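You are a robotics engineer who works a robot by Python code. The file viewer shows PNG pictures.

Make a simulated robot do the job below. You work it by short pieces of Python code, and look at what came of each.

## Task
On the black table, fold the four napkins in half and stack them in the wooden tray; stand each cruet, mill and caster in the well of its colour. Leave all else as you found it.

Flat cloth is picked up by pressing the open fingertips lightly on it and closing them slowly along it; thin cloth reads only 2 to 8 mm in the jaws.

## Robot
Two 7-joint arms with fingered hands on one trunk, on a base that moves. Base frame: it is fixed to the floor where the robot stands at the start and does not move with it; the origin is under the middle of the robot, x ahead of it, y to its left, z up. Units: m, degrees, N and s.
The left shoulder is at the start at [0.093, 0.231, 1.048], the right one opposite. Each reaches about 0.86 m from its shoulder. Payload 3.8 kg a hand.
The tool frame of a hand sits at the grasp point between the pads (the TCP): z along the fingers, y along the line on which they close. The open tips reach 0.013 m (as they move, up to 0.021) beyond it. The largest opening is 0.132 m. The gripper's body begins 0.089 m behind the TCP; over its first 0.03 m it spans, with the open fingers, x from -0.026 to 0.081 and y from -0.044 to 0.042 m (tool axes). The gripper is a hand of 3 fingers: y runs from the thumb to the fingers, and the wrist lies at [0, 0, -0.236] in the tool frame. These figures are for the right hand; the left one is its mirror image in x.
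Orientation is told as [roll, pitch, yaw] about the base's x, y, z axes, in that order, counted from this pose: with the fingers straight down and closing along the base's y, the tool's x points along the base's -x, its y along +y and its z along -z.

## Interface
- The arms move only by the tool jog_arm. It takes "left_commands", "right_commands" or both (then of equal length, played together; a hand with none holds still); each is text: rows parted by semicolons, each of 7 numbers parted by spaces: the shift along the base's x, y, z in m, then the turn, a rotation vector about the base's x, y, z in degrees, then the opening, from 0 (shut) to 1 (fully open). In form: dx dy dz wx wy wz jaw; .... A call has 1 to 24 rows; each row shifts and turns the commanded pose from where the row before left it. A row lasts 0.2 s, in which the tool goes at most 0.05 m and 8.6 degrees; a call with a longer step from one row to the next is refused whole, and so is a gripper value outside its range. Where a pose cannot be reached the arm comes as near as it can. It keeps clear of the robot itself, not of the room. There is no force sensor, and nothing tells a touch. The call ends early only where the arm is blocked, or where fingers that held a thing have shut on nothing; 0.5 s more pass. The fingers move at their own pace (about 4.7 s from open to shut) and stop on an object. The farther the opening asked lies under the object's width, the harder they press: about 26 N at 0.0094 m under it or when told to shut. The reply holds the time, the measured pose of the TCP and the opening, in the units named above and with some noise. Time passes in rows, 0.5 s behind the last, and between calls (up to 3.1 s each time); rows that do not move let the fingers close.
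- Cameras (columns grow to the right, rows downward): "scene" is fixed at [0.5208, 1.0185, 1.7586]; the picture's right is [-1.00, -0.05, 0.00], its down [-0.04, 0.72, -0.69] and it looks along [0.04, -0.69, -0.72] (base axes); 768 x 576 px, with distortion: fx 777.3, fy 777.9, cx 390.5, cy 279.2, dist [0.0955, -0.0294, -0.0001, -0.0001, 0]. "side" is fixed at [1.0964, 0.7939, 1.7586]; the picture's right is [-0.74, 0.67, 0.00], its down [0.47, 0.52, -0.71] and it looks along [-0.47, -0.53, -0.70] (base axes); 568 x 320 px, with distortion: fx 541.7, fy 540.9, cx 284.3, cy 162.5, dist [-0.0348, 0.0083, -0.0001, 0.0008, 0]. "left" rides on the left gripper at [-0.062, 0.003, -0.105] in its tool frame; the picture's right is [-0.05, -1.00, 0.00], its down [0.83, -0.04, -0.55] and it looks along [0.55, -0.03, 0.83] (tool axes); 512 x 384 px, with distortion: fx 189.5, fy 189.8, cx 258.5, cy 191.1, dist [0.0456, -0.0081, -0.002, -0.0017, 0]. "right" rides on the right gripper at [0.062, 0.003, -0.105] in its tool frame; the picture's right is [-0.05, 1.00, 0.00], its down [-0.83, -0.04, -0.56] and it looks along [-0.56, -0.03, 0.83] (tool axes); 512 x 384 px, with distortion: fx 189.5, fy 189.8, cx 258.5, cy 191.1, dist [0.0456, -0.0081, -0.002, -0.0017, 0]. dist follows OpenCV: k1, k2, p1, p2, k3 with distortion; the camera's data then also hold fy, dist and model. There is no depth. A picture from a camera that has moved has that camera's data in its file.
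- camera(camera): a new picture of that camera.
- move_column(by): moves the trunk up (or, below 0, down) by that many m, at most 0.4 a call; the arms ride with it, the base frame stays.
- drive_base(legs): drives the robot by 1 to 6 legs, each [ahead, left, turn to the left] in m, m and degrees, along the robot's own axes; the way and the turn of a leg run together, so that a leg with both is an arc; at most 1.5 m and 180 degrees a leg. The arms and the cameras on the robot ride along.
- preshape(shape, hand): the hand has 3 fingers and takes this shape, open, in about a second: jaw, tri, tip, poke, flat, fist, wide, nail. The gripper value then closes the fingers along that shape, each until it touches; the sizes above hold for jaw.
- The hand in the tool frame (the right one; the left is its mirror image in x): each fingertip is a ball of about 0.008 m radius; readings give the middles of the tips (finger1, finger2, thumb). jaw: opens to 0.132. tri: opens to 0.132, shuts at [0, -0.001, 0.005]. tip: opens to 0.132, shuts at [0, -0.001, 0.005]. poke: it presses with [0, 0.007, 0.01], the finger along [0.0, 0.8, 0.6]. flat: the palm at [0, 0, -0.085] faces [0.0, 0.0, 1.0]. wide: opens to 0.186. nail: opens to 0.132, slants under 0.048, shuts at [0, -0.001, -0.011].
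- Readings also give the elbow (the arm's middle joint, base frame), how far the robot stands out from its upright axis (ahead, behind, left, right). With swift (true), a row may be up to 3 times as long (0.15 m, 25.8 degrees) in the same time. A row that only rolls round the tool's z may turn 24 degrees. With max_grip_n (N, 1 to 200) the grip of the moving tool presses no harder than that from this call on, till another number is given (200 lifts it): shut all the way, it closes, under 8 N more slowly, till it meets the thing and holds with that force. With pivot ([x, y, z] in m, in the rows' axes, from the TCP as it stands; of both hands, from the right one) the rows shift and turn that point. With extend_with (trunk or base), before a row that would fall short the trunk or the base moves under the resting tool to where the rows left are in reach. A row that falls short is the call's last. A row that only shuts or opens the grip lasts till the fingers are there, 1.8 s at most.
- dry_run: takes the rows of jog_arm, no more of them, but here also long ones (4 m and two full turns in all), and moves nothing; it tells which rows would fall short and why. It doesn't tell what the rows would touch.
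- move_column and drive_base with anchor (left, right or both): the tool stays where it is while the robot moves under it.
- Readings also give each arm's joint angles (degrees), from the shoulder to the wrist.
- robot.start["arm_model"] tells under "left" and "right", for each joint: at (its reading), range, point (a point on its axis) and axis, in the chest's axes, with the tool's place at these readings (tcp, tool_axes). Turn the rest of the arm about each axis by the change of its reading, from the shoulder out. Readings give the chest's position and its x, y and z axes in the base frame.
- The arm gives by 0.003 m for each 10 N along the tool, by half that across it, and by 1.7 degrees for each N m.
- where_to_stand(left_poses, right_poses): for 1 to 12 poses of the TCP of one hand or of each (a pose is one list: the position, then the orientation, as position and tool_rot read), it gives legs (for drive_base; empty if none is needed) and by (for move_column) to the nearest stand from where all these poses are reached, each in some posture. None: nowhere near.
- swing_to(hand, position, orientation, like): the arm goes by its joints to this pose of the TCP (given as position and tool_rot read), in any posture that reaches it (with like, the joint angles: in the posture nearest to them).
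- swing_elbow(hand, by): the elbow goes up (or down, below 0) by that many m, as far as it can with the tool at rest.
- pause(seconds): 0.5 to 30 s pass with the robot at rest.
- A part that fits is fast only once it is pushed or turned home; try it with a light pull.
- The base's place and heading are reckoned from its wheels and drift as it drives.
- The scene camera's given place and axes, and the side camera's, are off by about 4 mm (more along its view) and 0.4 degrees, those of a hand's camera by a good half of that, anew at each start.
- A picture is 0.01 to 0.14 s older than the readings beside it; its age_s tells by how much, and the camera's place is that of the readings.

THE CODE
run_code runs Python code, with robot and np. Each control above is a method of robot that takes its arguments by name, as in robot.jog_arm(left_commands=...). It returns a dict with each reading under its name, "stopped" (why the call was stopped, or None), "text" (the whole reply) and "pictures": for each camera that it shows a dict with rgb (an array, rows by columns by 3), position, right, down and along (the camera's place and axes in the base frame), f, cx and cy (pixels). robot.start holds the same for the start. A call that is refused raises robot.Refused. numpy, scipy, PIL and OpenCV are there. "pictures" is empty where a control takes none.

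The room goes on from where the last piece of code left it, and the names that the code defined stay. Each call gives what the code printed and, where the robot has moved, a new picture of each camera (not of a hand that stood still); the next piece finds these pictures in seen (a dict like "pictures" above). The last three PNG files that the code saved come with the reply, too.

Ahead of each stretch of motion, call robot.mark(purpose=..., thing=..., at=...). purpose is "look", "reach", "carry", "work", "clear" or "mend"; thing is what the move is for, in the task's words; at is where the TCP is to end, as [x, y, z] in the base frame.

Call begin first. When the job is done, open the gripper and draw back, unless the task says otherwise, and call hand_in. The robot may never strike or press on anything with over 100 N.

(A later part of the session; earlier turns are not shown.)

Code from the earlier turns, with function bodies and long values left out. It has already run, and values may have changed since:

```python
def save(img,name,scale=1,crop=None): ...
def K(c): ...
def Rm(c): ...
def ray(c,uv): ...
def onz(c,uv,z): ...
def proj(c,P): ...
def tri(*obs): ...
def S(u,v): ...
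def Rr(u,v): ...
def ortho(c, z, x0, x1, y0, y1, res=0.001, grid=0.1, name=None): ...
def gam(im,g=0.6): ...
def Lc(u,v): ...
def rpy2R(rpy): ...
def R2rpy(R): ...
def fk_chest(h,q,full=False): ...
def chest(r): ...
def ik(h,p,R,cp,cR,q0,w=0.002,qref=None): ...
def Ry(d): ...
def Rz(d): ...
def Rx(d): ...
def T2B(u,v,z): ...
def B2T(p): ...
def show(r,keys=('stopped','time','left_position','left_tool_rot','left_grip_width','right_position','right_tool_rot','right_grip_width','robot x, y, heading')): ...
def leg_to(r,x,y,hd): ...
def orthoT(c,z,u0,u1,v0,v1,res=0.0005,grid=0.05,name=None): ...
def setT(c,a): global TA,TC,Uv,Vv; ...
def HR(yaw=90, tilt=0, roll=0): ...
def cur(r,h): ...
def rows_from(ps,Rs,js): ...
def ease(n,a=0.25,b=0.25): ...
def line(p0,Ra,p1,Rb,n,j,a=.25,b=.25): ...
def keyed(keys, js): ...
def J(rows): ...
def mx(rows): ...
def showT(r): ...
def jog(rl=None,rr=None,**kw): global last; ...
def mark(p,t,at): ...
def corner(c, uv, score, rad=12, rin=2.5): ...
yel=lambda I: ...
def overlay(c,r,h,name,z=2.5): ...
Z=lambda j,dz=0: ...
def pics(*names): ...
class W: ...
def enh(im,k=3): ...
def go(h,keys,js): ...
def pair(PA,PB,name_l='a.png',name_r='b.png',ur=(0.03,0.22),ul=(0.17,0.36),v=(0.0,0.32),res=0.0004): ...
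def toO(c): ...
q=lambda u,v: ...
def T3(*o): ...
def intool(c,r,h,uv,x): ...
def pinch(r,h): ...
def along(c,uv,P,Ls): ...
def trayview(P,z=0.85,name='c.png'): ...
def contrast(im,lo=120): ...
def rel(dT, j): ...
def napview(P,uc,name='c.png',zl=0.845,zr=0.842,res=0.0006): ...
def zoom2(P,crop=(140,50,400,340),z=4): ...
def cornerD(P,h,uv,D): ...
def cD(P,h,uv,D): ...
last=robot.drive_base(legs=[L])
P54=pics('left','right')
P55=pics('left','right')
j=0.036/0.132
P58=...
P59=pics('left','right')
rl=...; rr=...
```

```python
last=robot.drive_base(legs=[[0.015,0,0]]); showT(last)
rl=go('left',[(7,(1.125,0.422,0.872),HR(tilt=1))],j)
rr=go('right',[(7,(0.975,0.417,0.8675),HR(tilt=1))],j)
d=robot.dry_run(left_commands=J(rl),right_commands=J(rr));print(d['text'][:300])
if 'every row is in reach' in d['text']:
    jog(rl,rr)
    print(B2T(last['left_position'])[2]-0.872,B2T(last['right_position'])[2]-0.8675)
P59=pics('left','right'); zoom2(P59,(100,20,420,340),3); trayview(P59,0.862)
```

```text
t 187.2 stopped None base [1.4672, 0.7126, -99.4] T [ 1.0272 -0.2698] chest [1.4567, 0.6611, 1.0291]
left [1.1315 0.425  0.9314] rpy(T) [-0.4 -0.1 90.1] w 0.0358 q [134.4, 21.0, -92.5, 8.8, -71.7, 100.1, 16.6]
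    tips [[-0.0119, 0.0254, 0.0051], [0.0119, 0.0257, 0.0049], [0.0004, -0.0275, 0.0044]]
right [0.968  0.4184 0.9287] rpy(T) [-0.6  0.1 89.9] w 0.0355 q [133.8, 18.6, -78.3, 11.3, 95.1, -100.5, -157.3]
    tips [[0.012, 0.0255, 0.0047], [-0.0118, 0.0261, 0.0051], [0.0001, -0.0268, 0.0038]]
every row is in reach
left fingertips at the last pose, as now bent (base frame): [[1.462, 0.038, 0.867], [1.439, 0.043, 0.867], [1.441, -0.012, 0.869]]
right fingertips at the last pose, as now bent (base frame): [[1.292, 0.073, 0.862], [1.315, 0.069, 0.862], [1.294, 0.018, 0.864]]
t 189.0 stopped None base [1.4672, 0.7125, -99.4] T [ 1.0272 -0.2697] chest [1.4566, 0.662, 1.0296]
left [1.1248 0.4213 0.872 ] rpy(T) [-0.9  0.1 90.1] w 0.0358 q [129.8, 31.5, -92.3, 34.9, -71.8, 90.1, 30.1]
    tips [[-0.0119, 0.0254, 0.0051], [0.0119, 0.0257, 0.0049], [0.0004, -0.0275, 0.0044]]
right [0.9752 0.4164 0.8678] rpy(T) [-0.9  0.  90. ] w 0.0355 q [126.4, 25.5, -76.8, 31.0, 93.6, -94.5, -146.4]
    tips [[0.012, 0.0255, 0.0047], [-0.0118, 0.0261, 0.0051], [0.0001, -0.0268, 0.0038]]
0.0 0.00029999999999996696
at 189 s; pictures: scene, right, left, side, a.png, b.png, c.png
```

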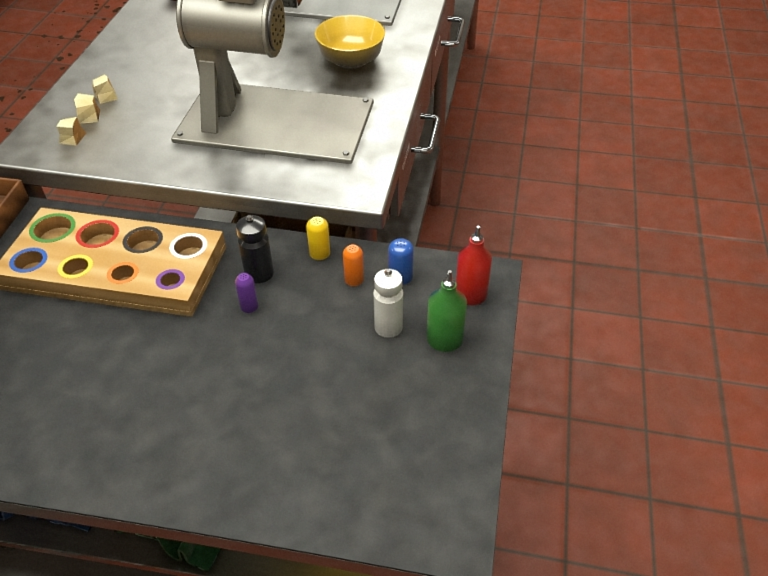

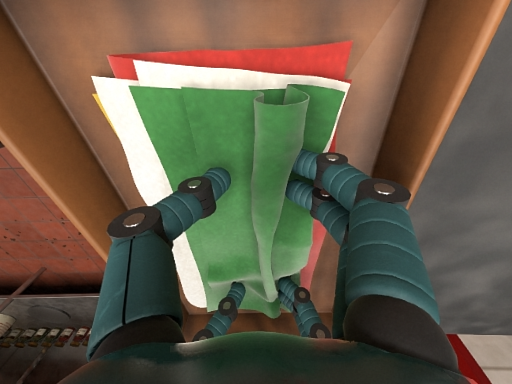

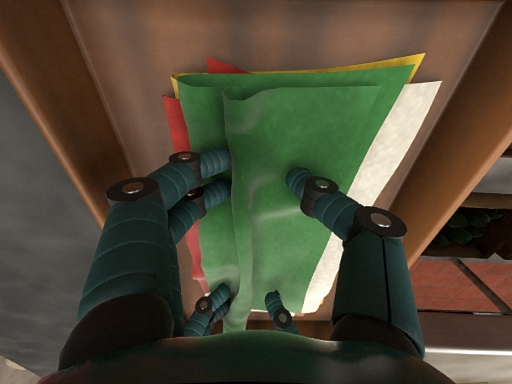

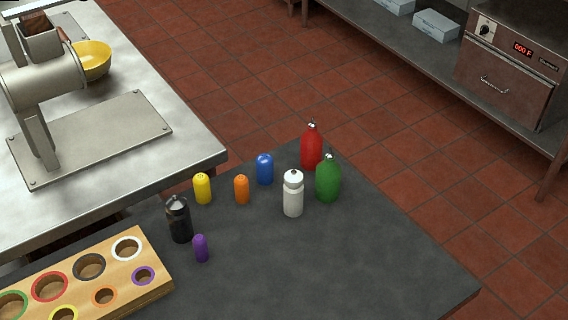

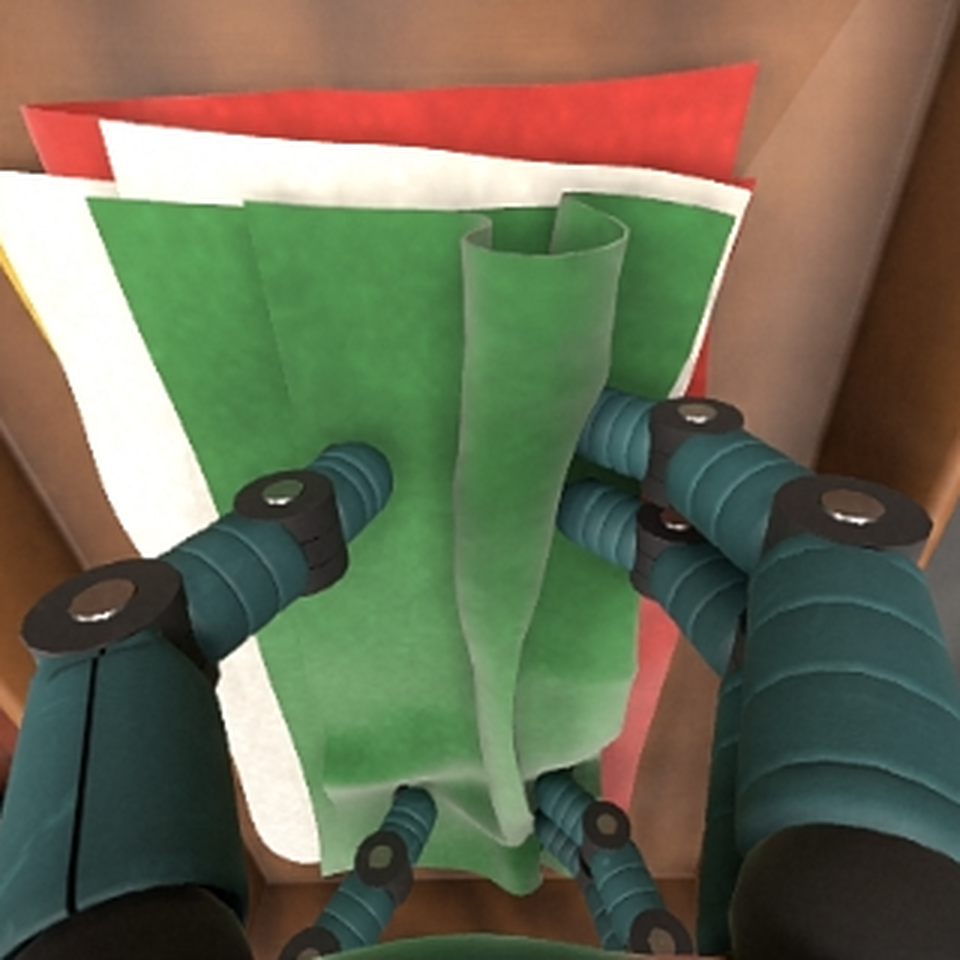

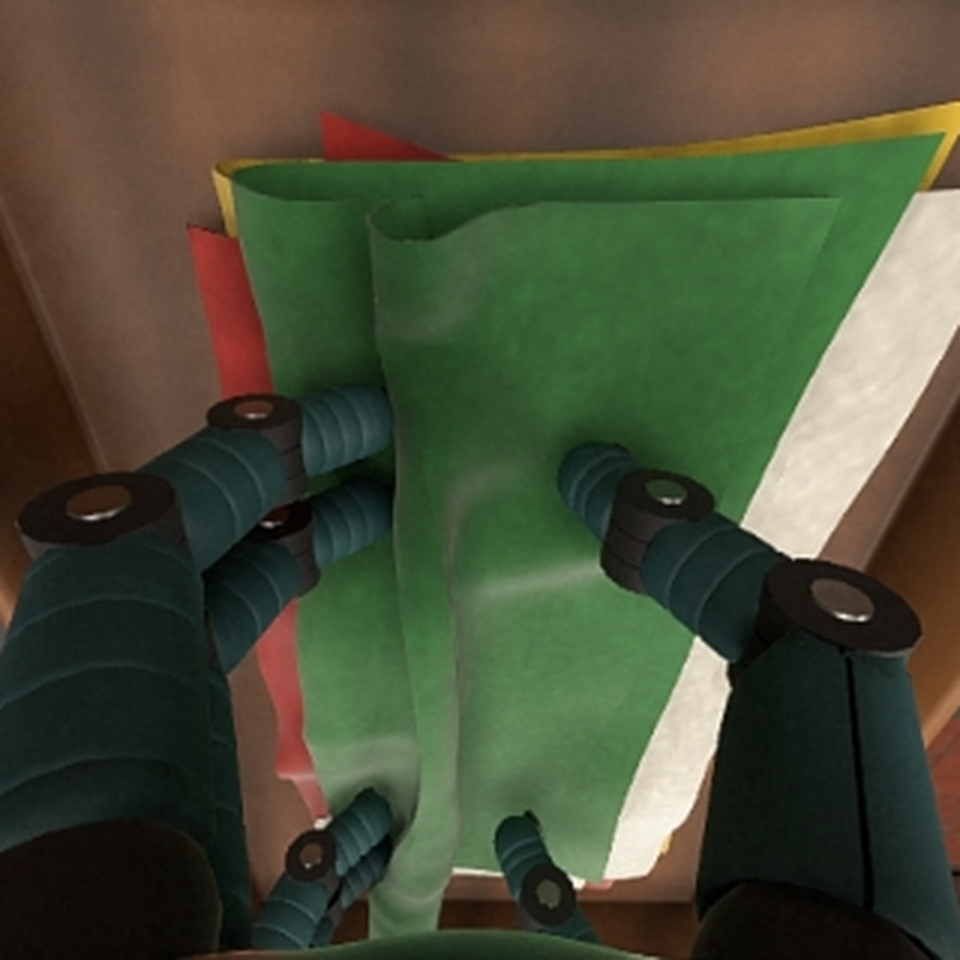

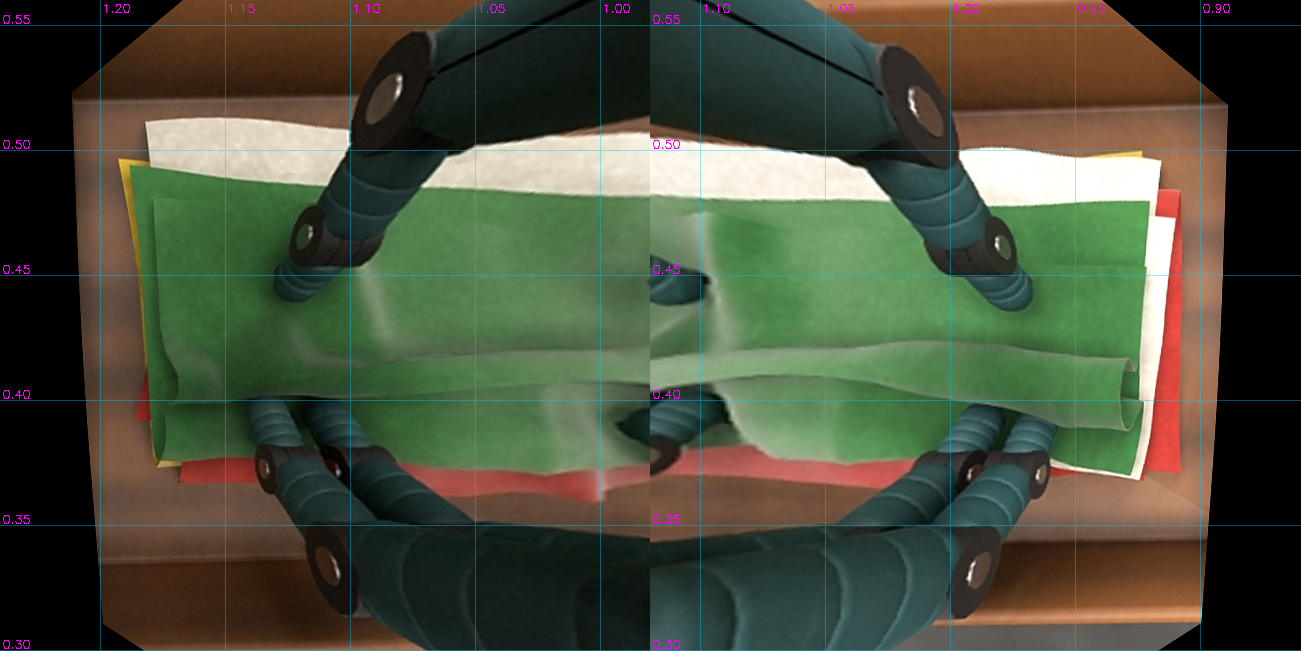

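```python
jog([Z(j,-0.003)],[Z(j,-0.003)])
print(B2T(last['left_position'])[2]-0.869,B2T(last['right_position'])[2]-0.8645)
```

```text
t 189.6 stopped None base [1.4672, 0.7125, -99.4] T [ 1.0272 -0.2697] chest [1.4566, 0.6619, 1.0296]
left [1.1247 0.421  0.87  ] rpy(T) [-0.9  0.2 90.1] w 0.0358 q [129.7, 31.5, -92.3, 35.1, -71.8, 89.8, 30.3]
    tips [[-0.0119, 0.0254, 0.0051], [0.0119, 0.0257, 0.0049], [0.0004, -0.0275, 0.0044]]
right [0.9755 0.4163 0.8649] rpy(T) [-0.9  0.  90. ] w 0.0355 q [126.1, 25.7, -76.7, 31.4, 93.5, -94.3, -146.2]
    tips [[0.012, 0.0255, 0.0047], [-0.0118, 0.0261, 0.0051], [0.0001, -0.0268, 0.0038]]
0.0010000000000000009 0.00039999999999995595
at 190 s; pictures: scene, side
```

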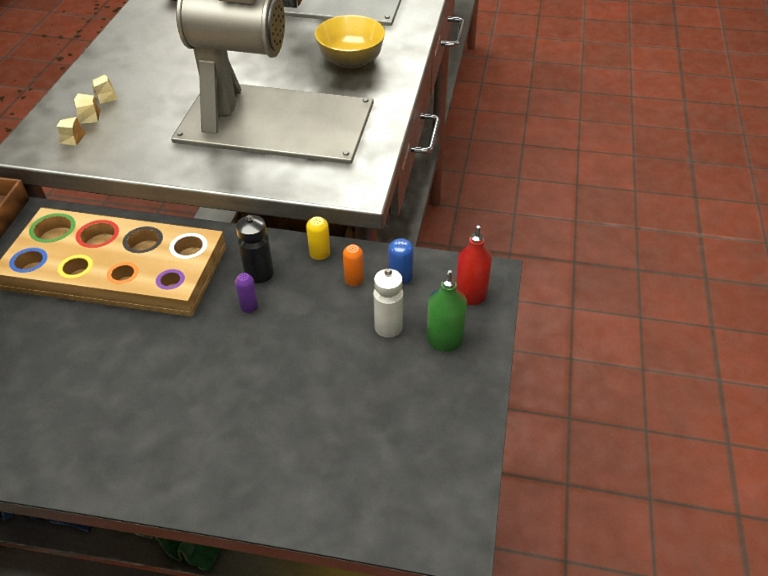

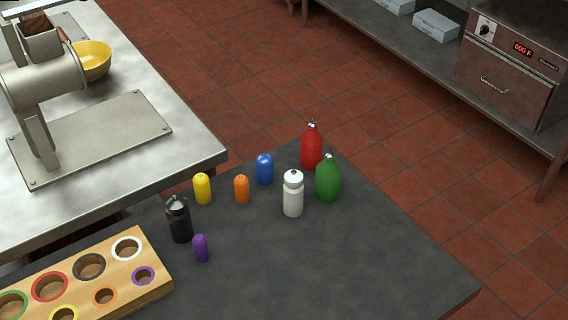

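```python
def spread(w0,dw,dv,dz,n):
    return [rel((0,dv/n,dz/n),(w0+dw*(i+1)/n)/0.132) for i in range(n)]
rl=[Z(j,-0.0005)]+spread(0.036,0.020,-0.005,-0.001,6)
rr=[Z(j,-0.001)]+spread(0.036,0.026,-0.004,-0.001,6)
jog(rl,rr)
P60=pics('left','right'); zoom2(P60,(100,20,420,340),3); trayview(P60,0.860)
```

```text
t 192.4 stopped None base [1.4672, 0.7125, -99.4] T [ 1.0272 -0.2697] chest [1.4566, 0.662, 1.0296]
left [1.1245 0.4165 0.8681] rpy(T) [-0.8  0.1 90.1] w 0.0559 q [129.6, 33.1, -92.4, 38.6, -71.9, 89.2, 32.1]
    tips [[-0.0115, 0.0365, 0.0054], [0.0123, 0.0381, 0.0049], [0.0, -0.0372, 0.0039]]
right [0.9754 0.4121 0.863 ] rpy(T) [-0.9  0.  90. ] w 0.0626 q [125.5, 27.4, -76.5, 35.5, 93.4, -94.0, -143.9]
    tips [[0.0117, 0.038, 0.005], [-0.0122, 0.0411, 0.0049], [0.0002, -0.0405, 0.0042]]
at 192 s; pictures: scene, right, left, side, a.png, b.png, c.png
```

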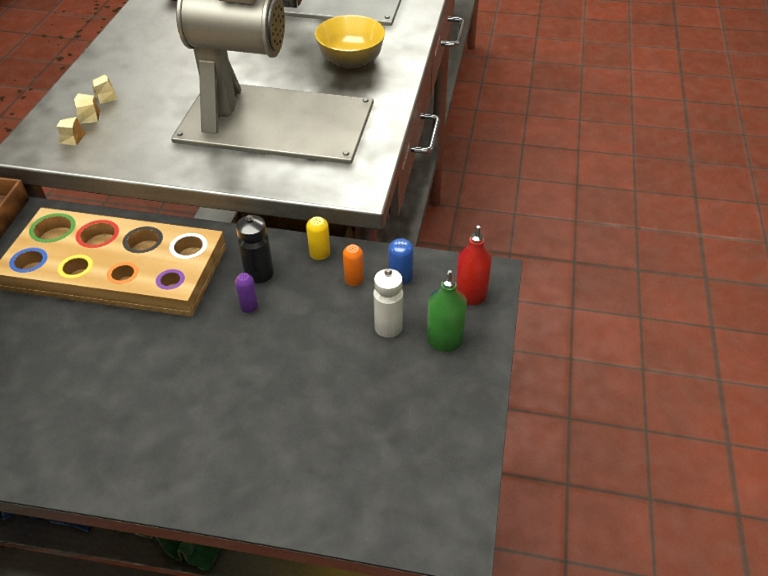

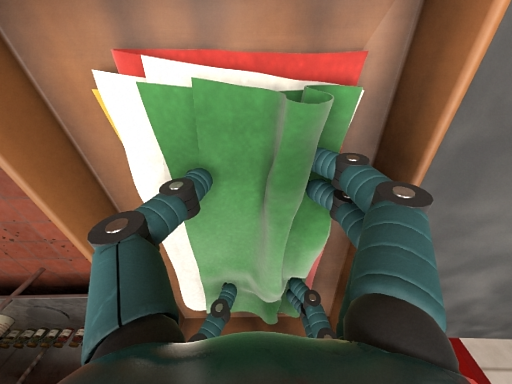

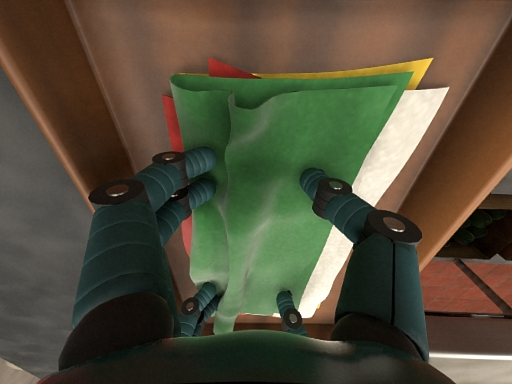

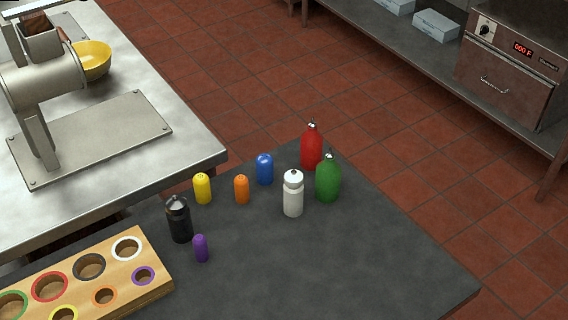

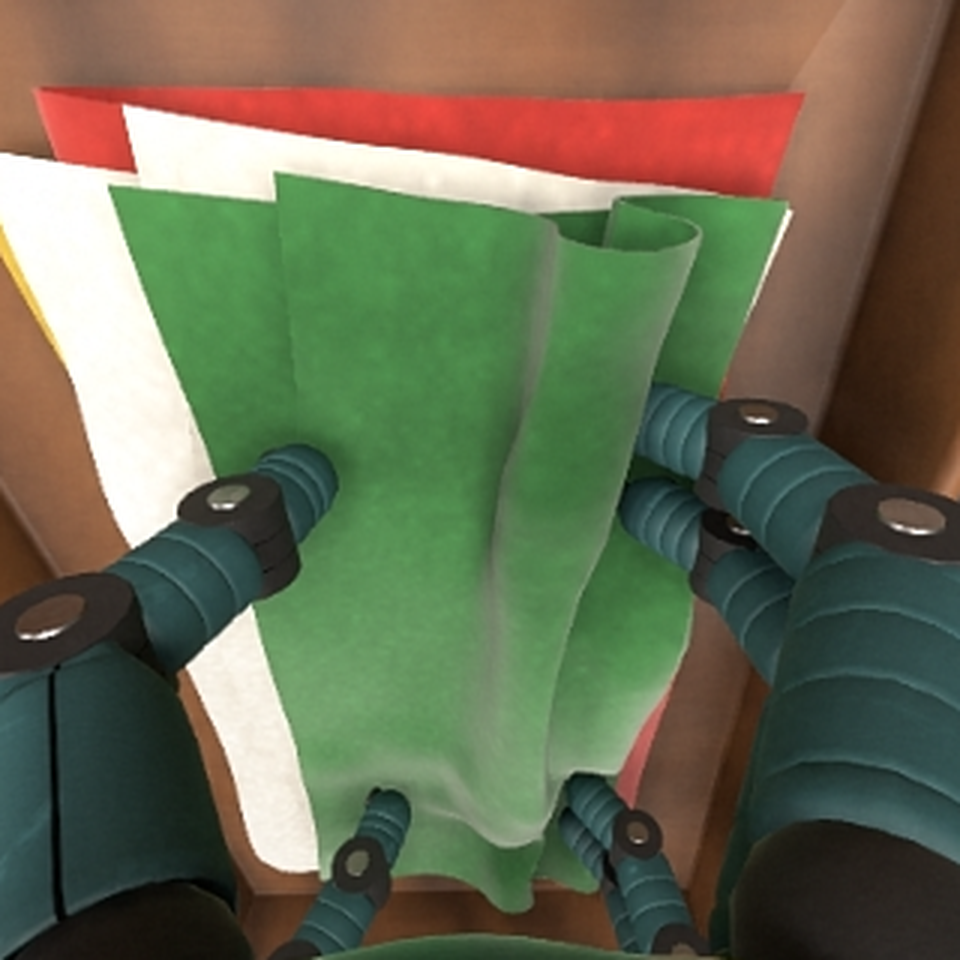

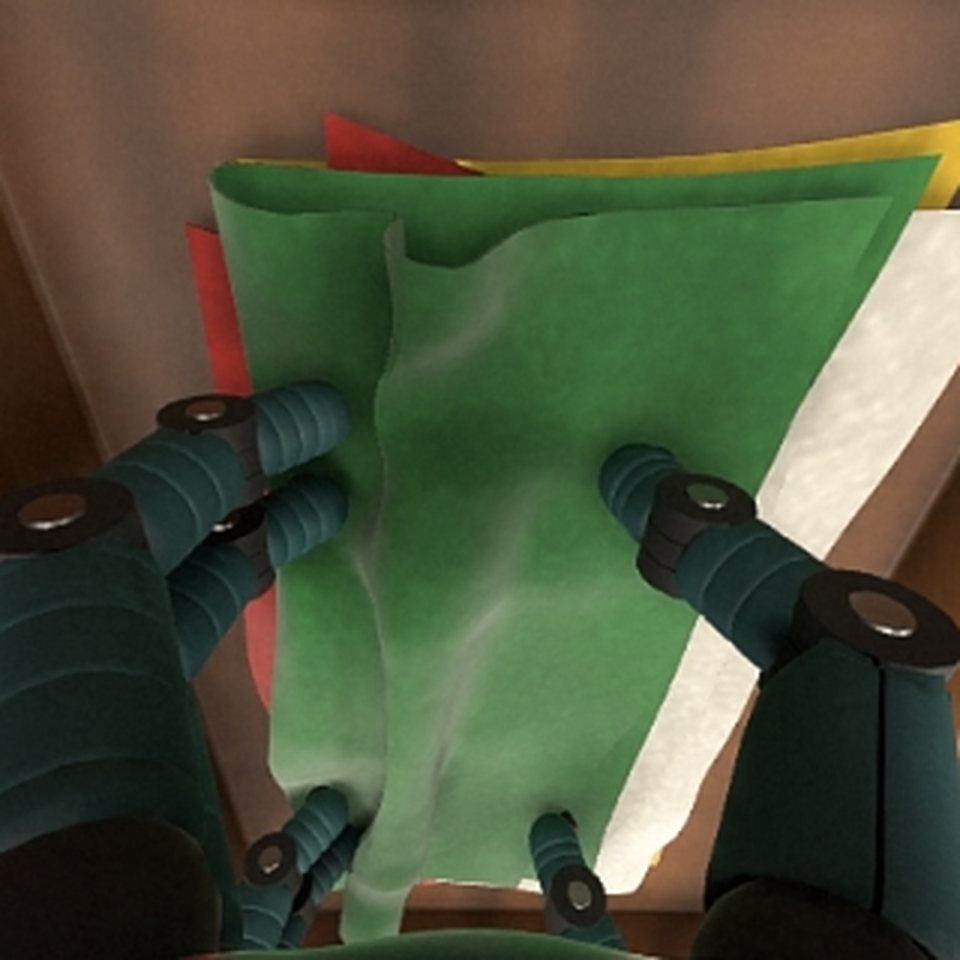

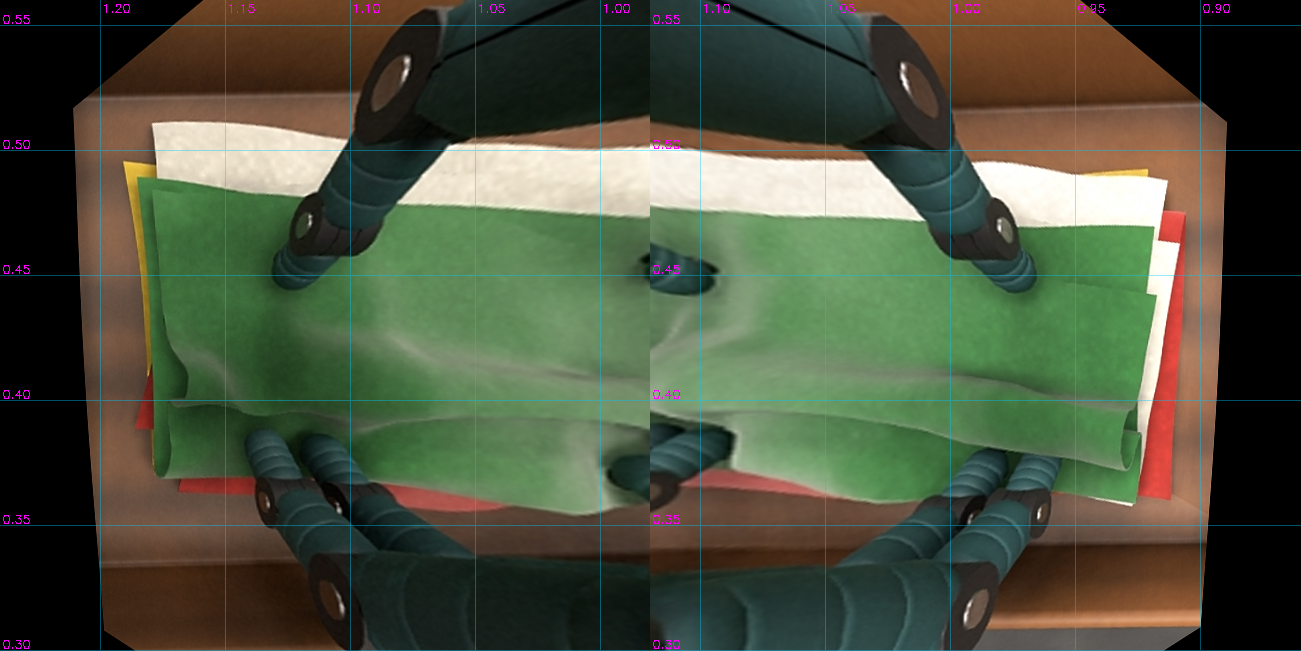

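```python
wl=0.056/0.132
rr=go('right',[(2,(0.975,0.410,0.873),HR(tilt=1)),(7,(0.972,0.395,0.873),HR(tilt=-1.0)),(10,(0.972,0.395,0.8622),HR(tilt=-1.0))],[0.062/0.132]+list(np.linspace(0.057,0.036,5)/0.132)+[j]*4)
rl=[Z(wl)]*10
rl+=spread(0.056,0.012,0.0,-0.0005,6)
rr+=spread(0.036,0.024,0.010,-0.0005,6)
jog(rl,rr)
P61=pics('left','right'); zoom2(P61,(100,20,420,340),3); trayview(P61,0.860)
```

```text
t 196.0 stopped None base [1.4672, 0.7125, -99.4] T [ 1.0272 -0.2697] chest [1.4566, 0.662, 1.0296]
left [1.1244 0.4165 0.8677] rpy(T) [-0.9  0.1 90.1] w 0.0694 q [129.6, 33.1, -92.4, 38.7, -71.9, 89.1, 32.2]
    tips [[-0.0122, 0.0428, 0.0048], [0.0123, 0.0441, 0.0051], [0.0001, -0.0439, 0.0046]]
right [0.9714 0.4051 0.8616] rpy(T) [ 0.7  0.  90. ] w 0.0595 q [124.9, 28.3, -75.4, 37.0, 93.3, -95.6, -143.4]
    tips [[0.0117, 0.038, 0.005], [-0.0124, 0.0376, 0.0047], [0.0003, -0.039, 0.0042]]
at 196 s; pictures: scene, right, left, side, a.png, b.png, c.png
```

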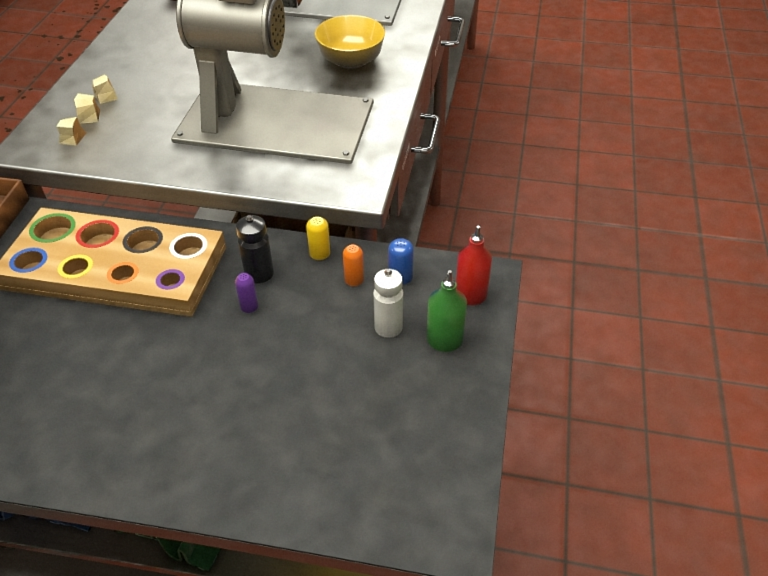

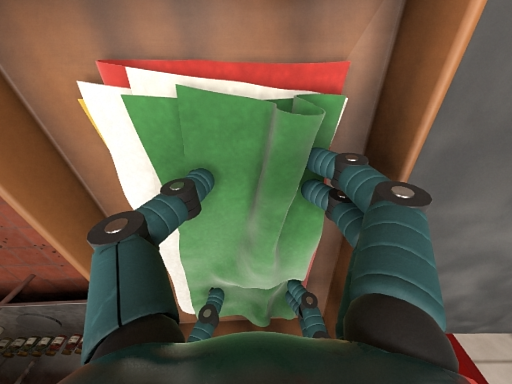

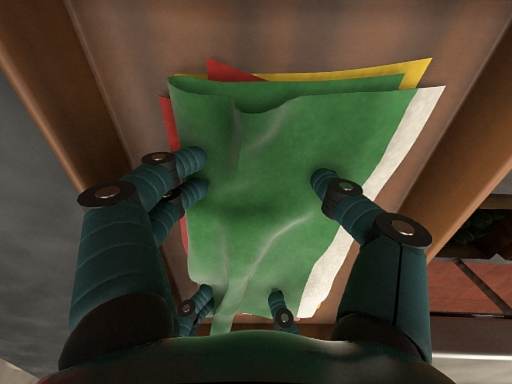

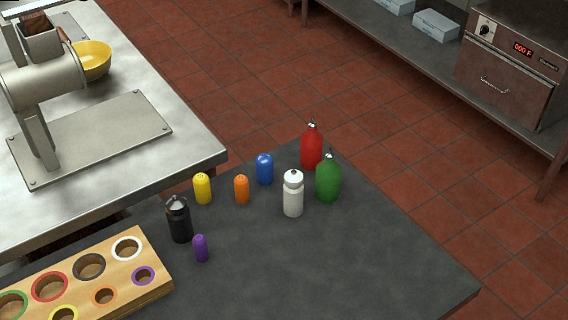

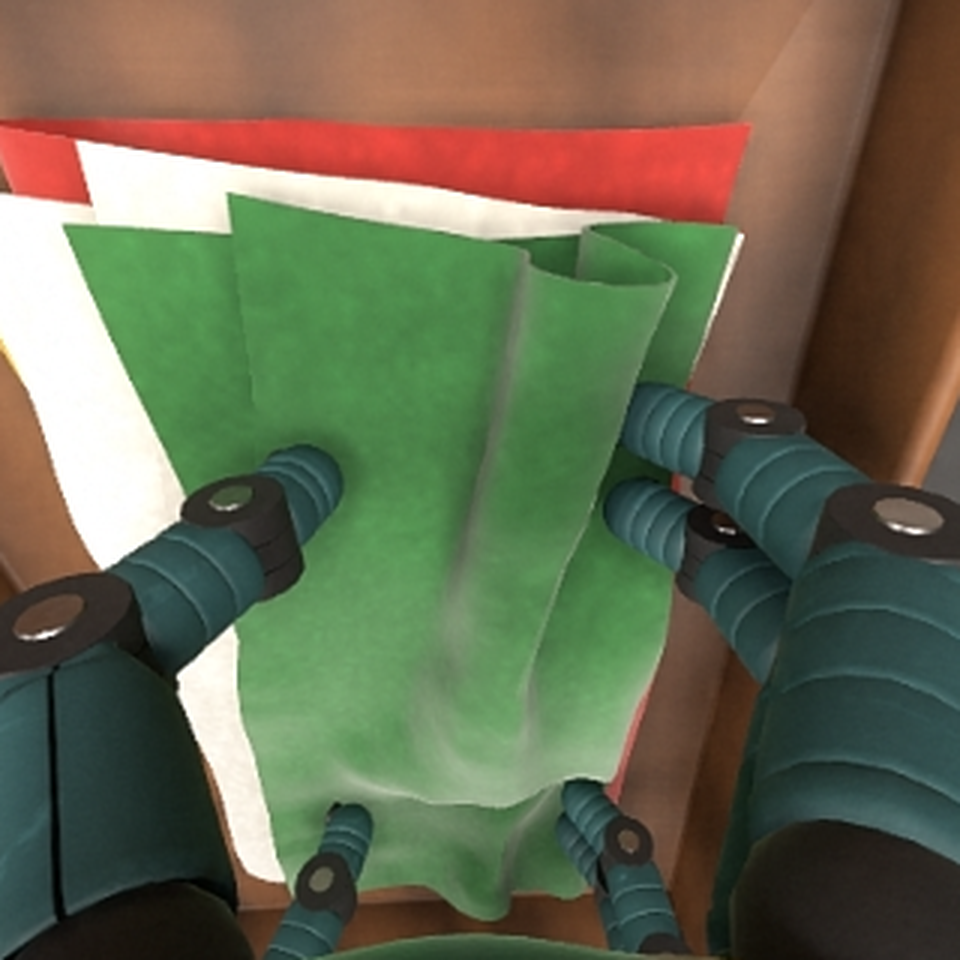

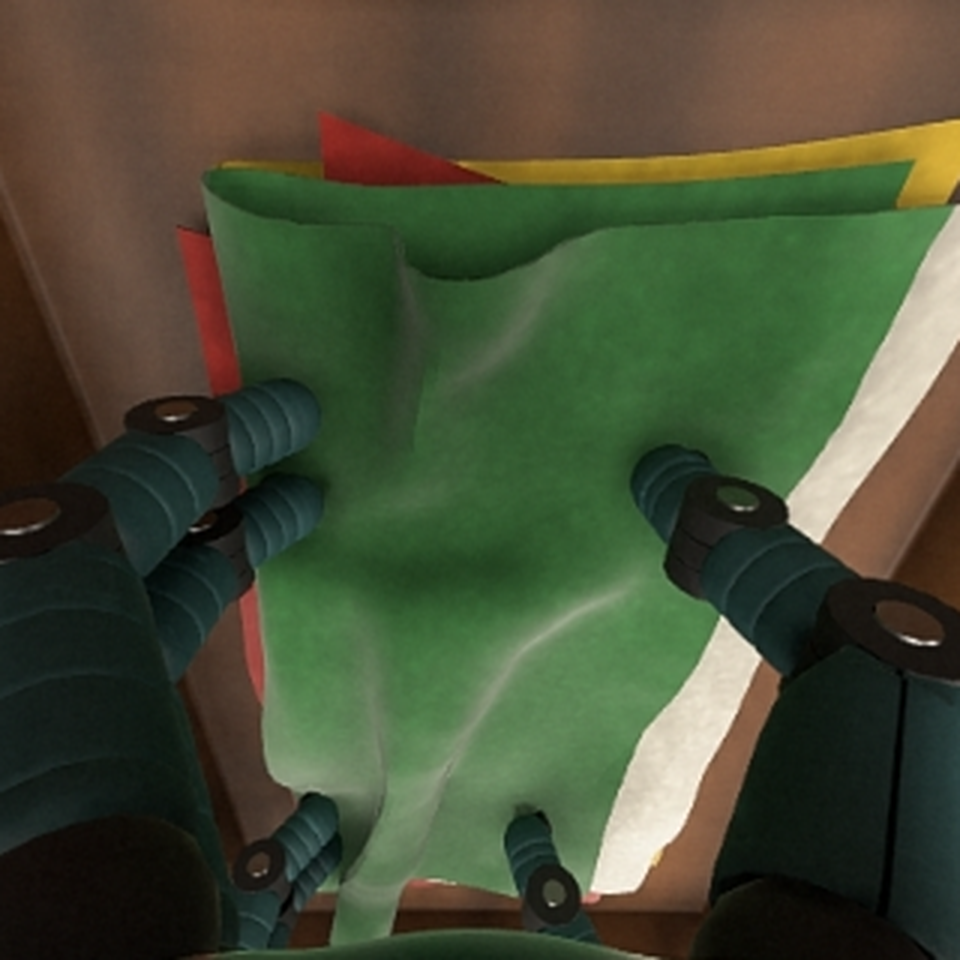

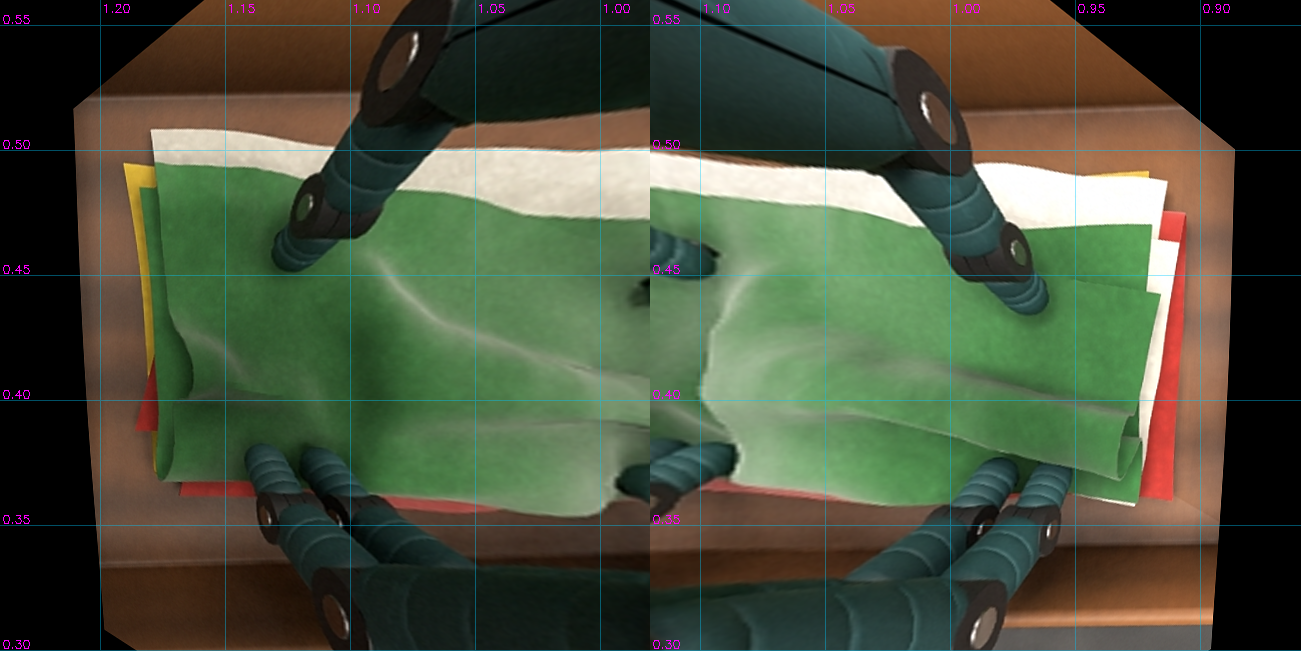

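```python
gs=lambda im: im[...,1]-im[...,0]
a=corner(P58['right'],(127.7,106.3),gs,8);b=corner(P59['right'],(129.3,85.7),gs,10);print(a,b,T3((P58['right'],a),(P59['right'],b)))
a=corner(P58['left'],(100+926/3,20+213/3),gs,8);b=corner(P59['left'],(100+947/3,20+133/3),gs,10);print(a,b,T3((P58['left'],a),(P59['left'],b)))
# tray floor corner, right far
print('floor',T3((P55['right'],(100+106/3,20+117/3)),(P54['right'],(100+371/3,20+104/3))))
for h in('left','right'):
    p,R=cur(last,h); print(h,[B2T(p+R@np.array(t)) for t in last[h+'_fingertips']])
P62=pics('left','right')
save(P62['right']['rgb'],'a.png',6,(200,60,360,220));save(P62['left']['rgb'],'b.png',6,(170,220,330,345))
```

```text
[126.8109 105.6699] [127.9763  85.5093] (array([0.9212, 0.4918, 0.845 ]), np.float64(0.0013))
[408.0362  90.3832] [415.1062  63.5656] (array([1.1886, 0.4995, 0.854 ]), np.float64(0.0002))
floor (array([0.882 , 0.54  , 0.8442]), np.float64(0.0003))
left [array([1.1365, 0.3738, 0.8622]), array([1.112 , 0.3726, 0.8619]), array([1.1244, 0.4605, 0.8638])]
right [array([0.9597, 0.3671, 0.8571]), array([0.9838, 0.3675, 0.8574]), array([0.9711, 0.4441, 0.8569])]
at 196 s; pictures: a.png, b.png
```

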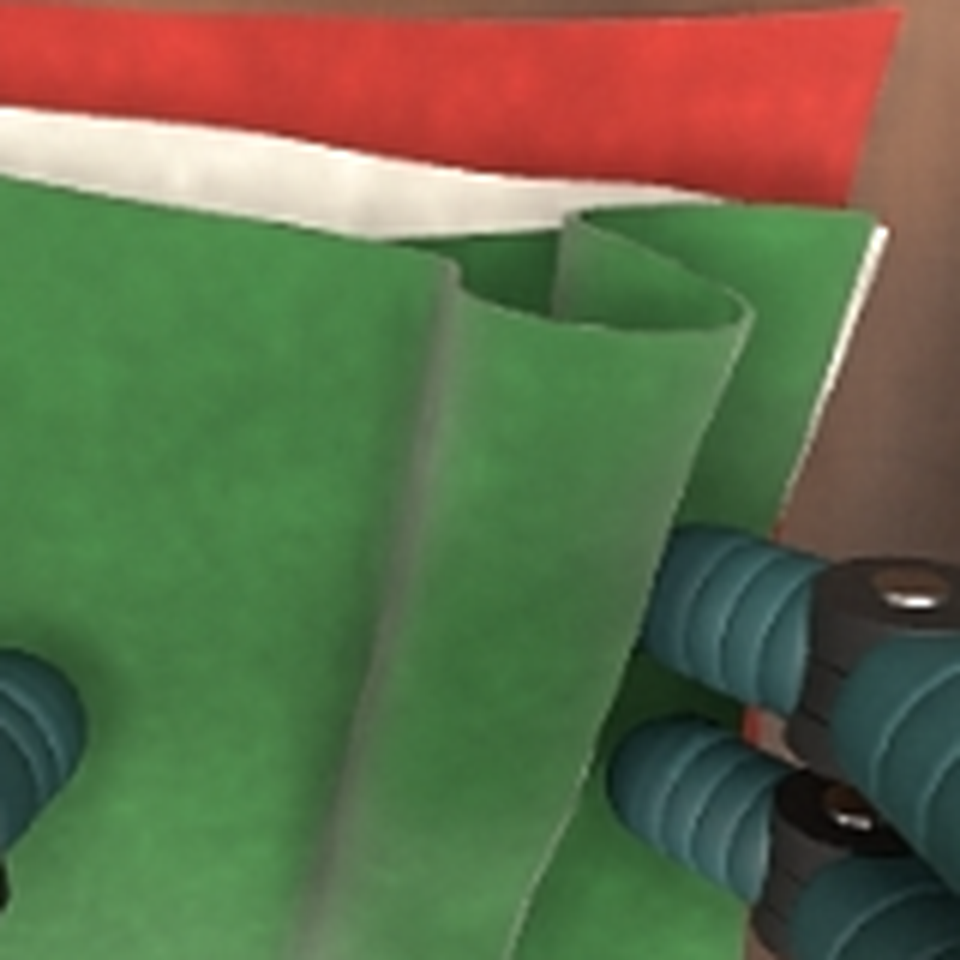

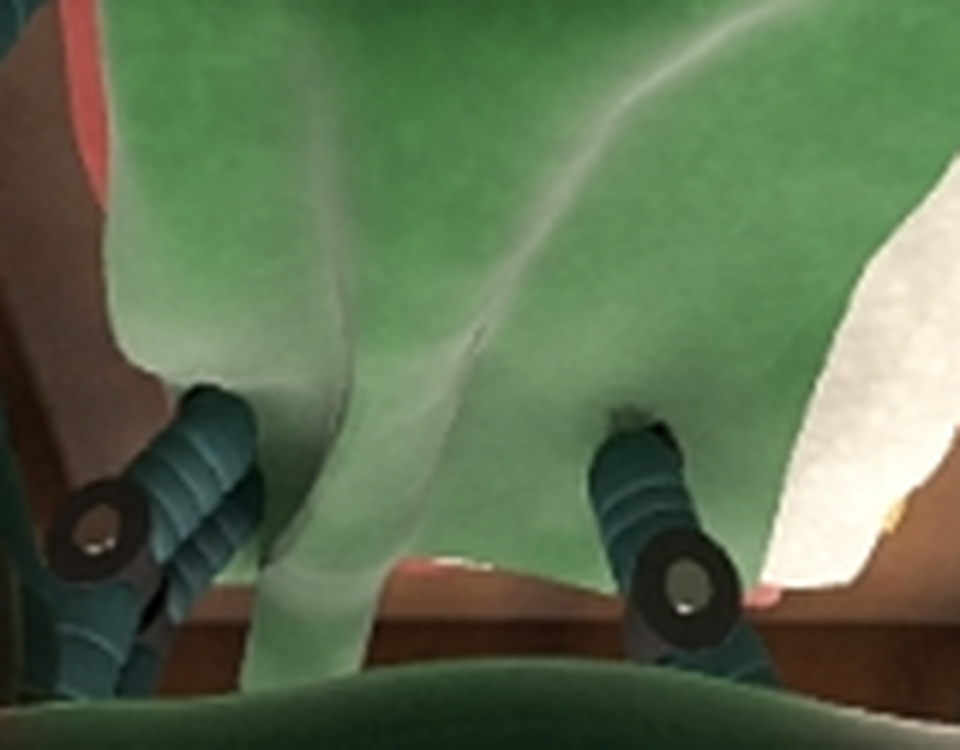

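```python
wl=0.068/0.132; j3=0.030/0.132
rr=go('right',[(2,(0.968,0.403,0.869),HR(tilt=0)),(7,(0.965,0.391,0.869),HR(tilt=-1.0)),(10,(0.965,0.391,0.8597),HR(tilt=-1.0))],[0.06/0.132]+list(np.linspace(0.054,0.030,5)/0.132)+[j3]*4)
rr+=spread(0.030,0.024,0.012,0.0,6)
jog(None,rr)
P63=pics('left','right'); zoom2(P63,(100,20,420,340),3)
def trayview2(P,zl=0.855,zr=0.849,name='c.png'):
    a=orthoT(P['right'],zr,0.86,1.12,0.3,0.56,res=0.0004);b=orthoT(P['left'],zl,0.98,1.24,0.3,0.56,res=0.0004)
    save(np.hstack([b,a]),name)
trayview2(P63)
```

```text
t 199.7 stopped None base [1.4672, 0.7125, -99.4] T [ 1.0272 -0.2697] chest [1.4567, 0.6618, 1.0287]
left [1.1245 0.4164 0.8678] rpy(T) [-0.9  0.2 90.1] w 0.0684 q [129.8, 33.2, -92.3, 38.8, -71.9, 89.2, 32.2]
    tips [[-0.0122, 0.0428, 0.0048], [0.0118, 0.0419, 0.0047], [0.0001, -0.0439, 0.0046]]
right [0.9653 0.4028 0.8602] rpy(T) [ 1.1  0.1 90. ] w 0.0535 q [125.2, 29.9, -77.4, 39.0, 95.4, -95.2, -142.9]
    tips [[0.0122, 0.0339, 0.0052], [-0.0126, 0.0352, 0.0054], [0.0, -0.0347, 0.0048]]
at 200 s; pictures: scene, right, side, a.png, b.png, c.png
```

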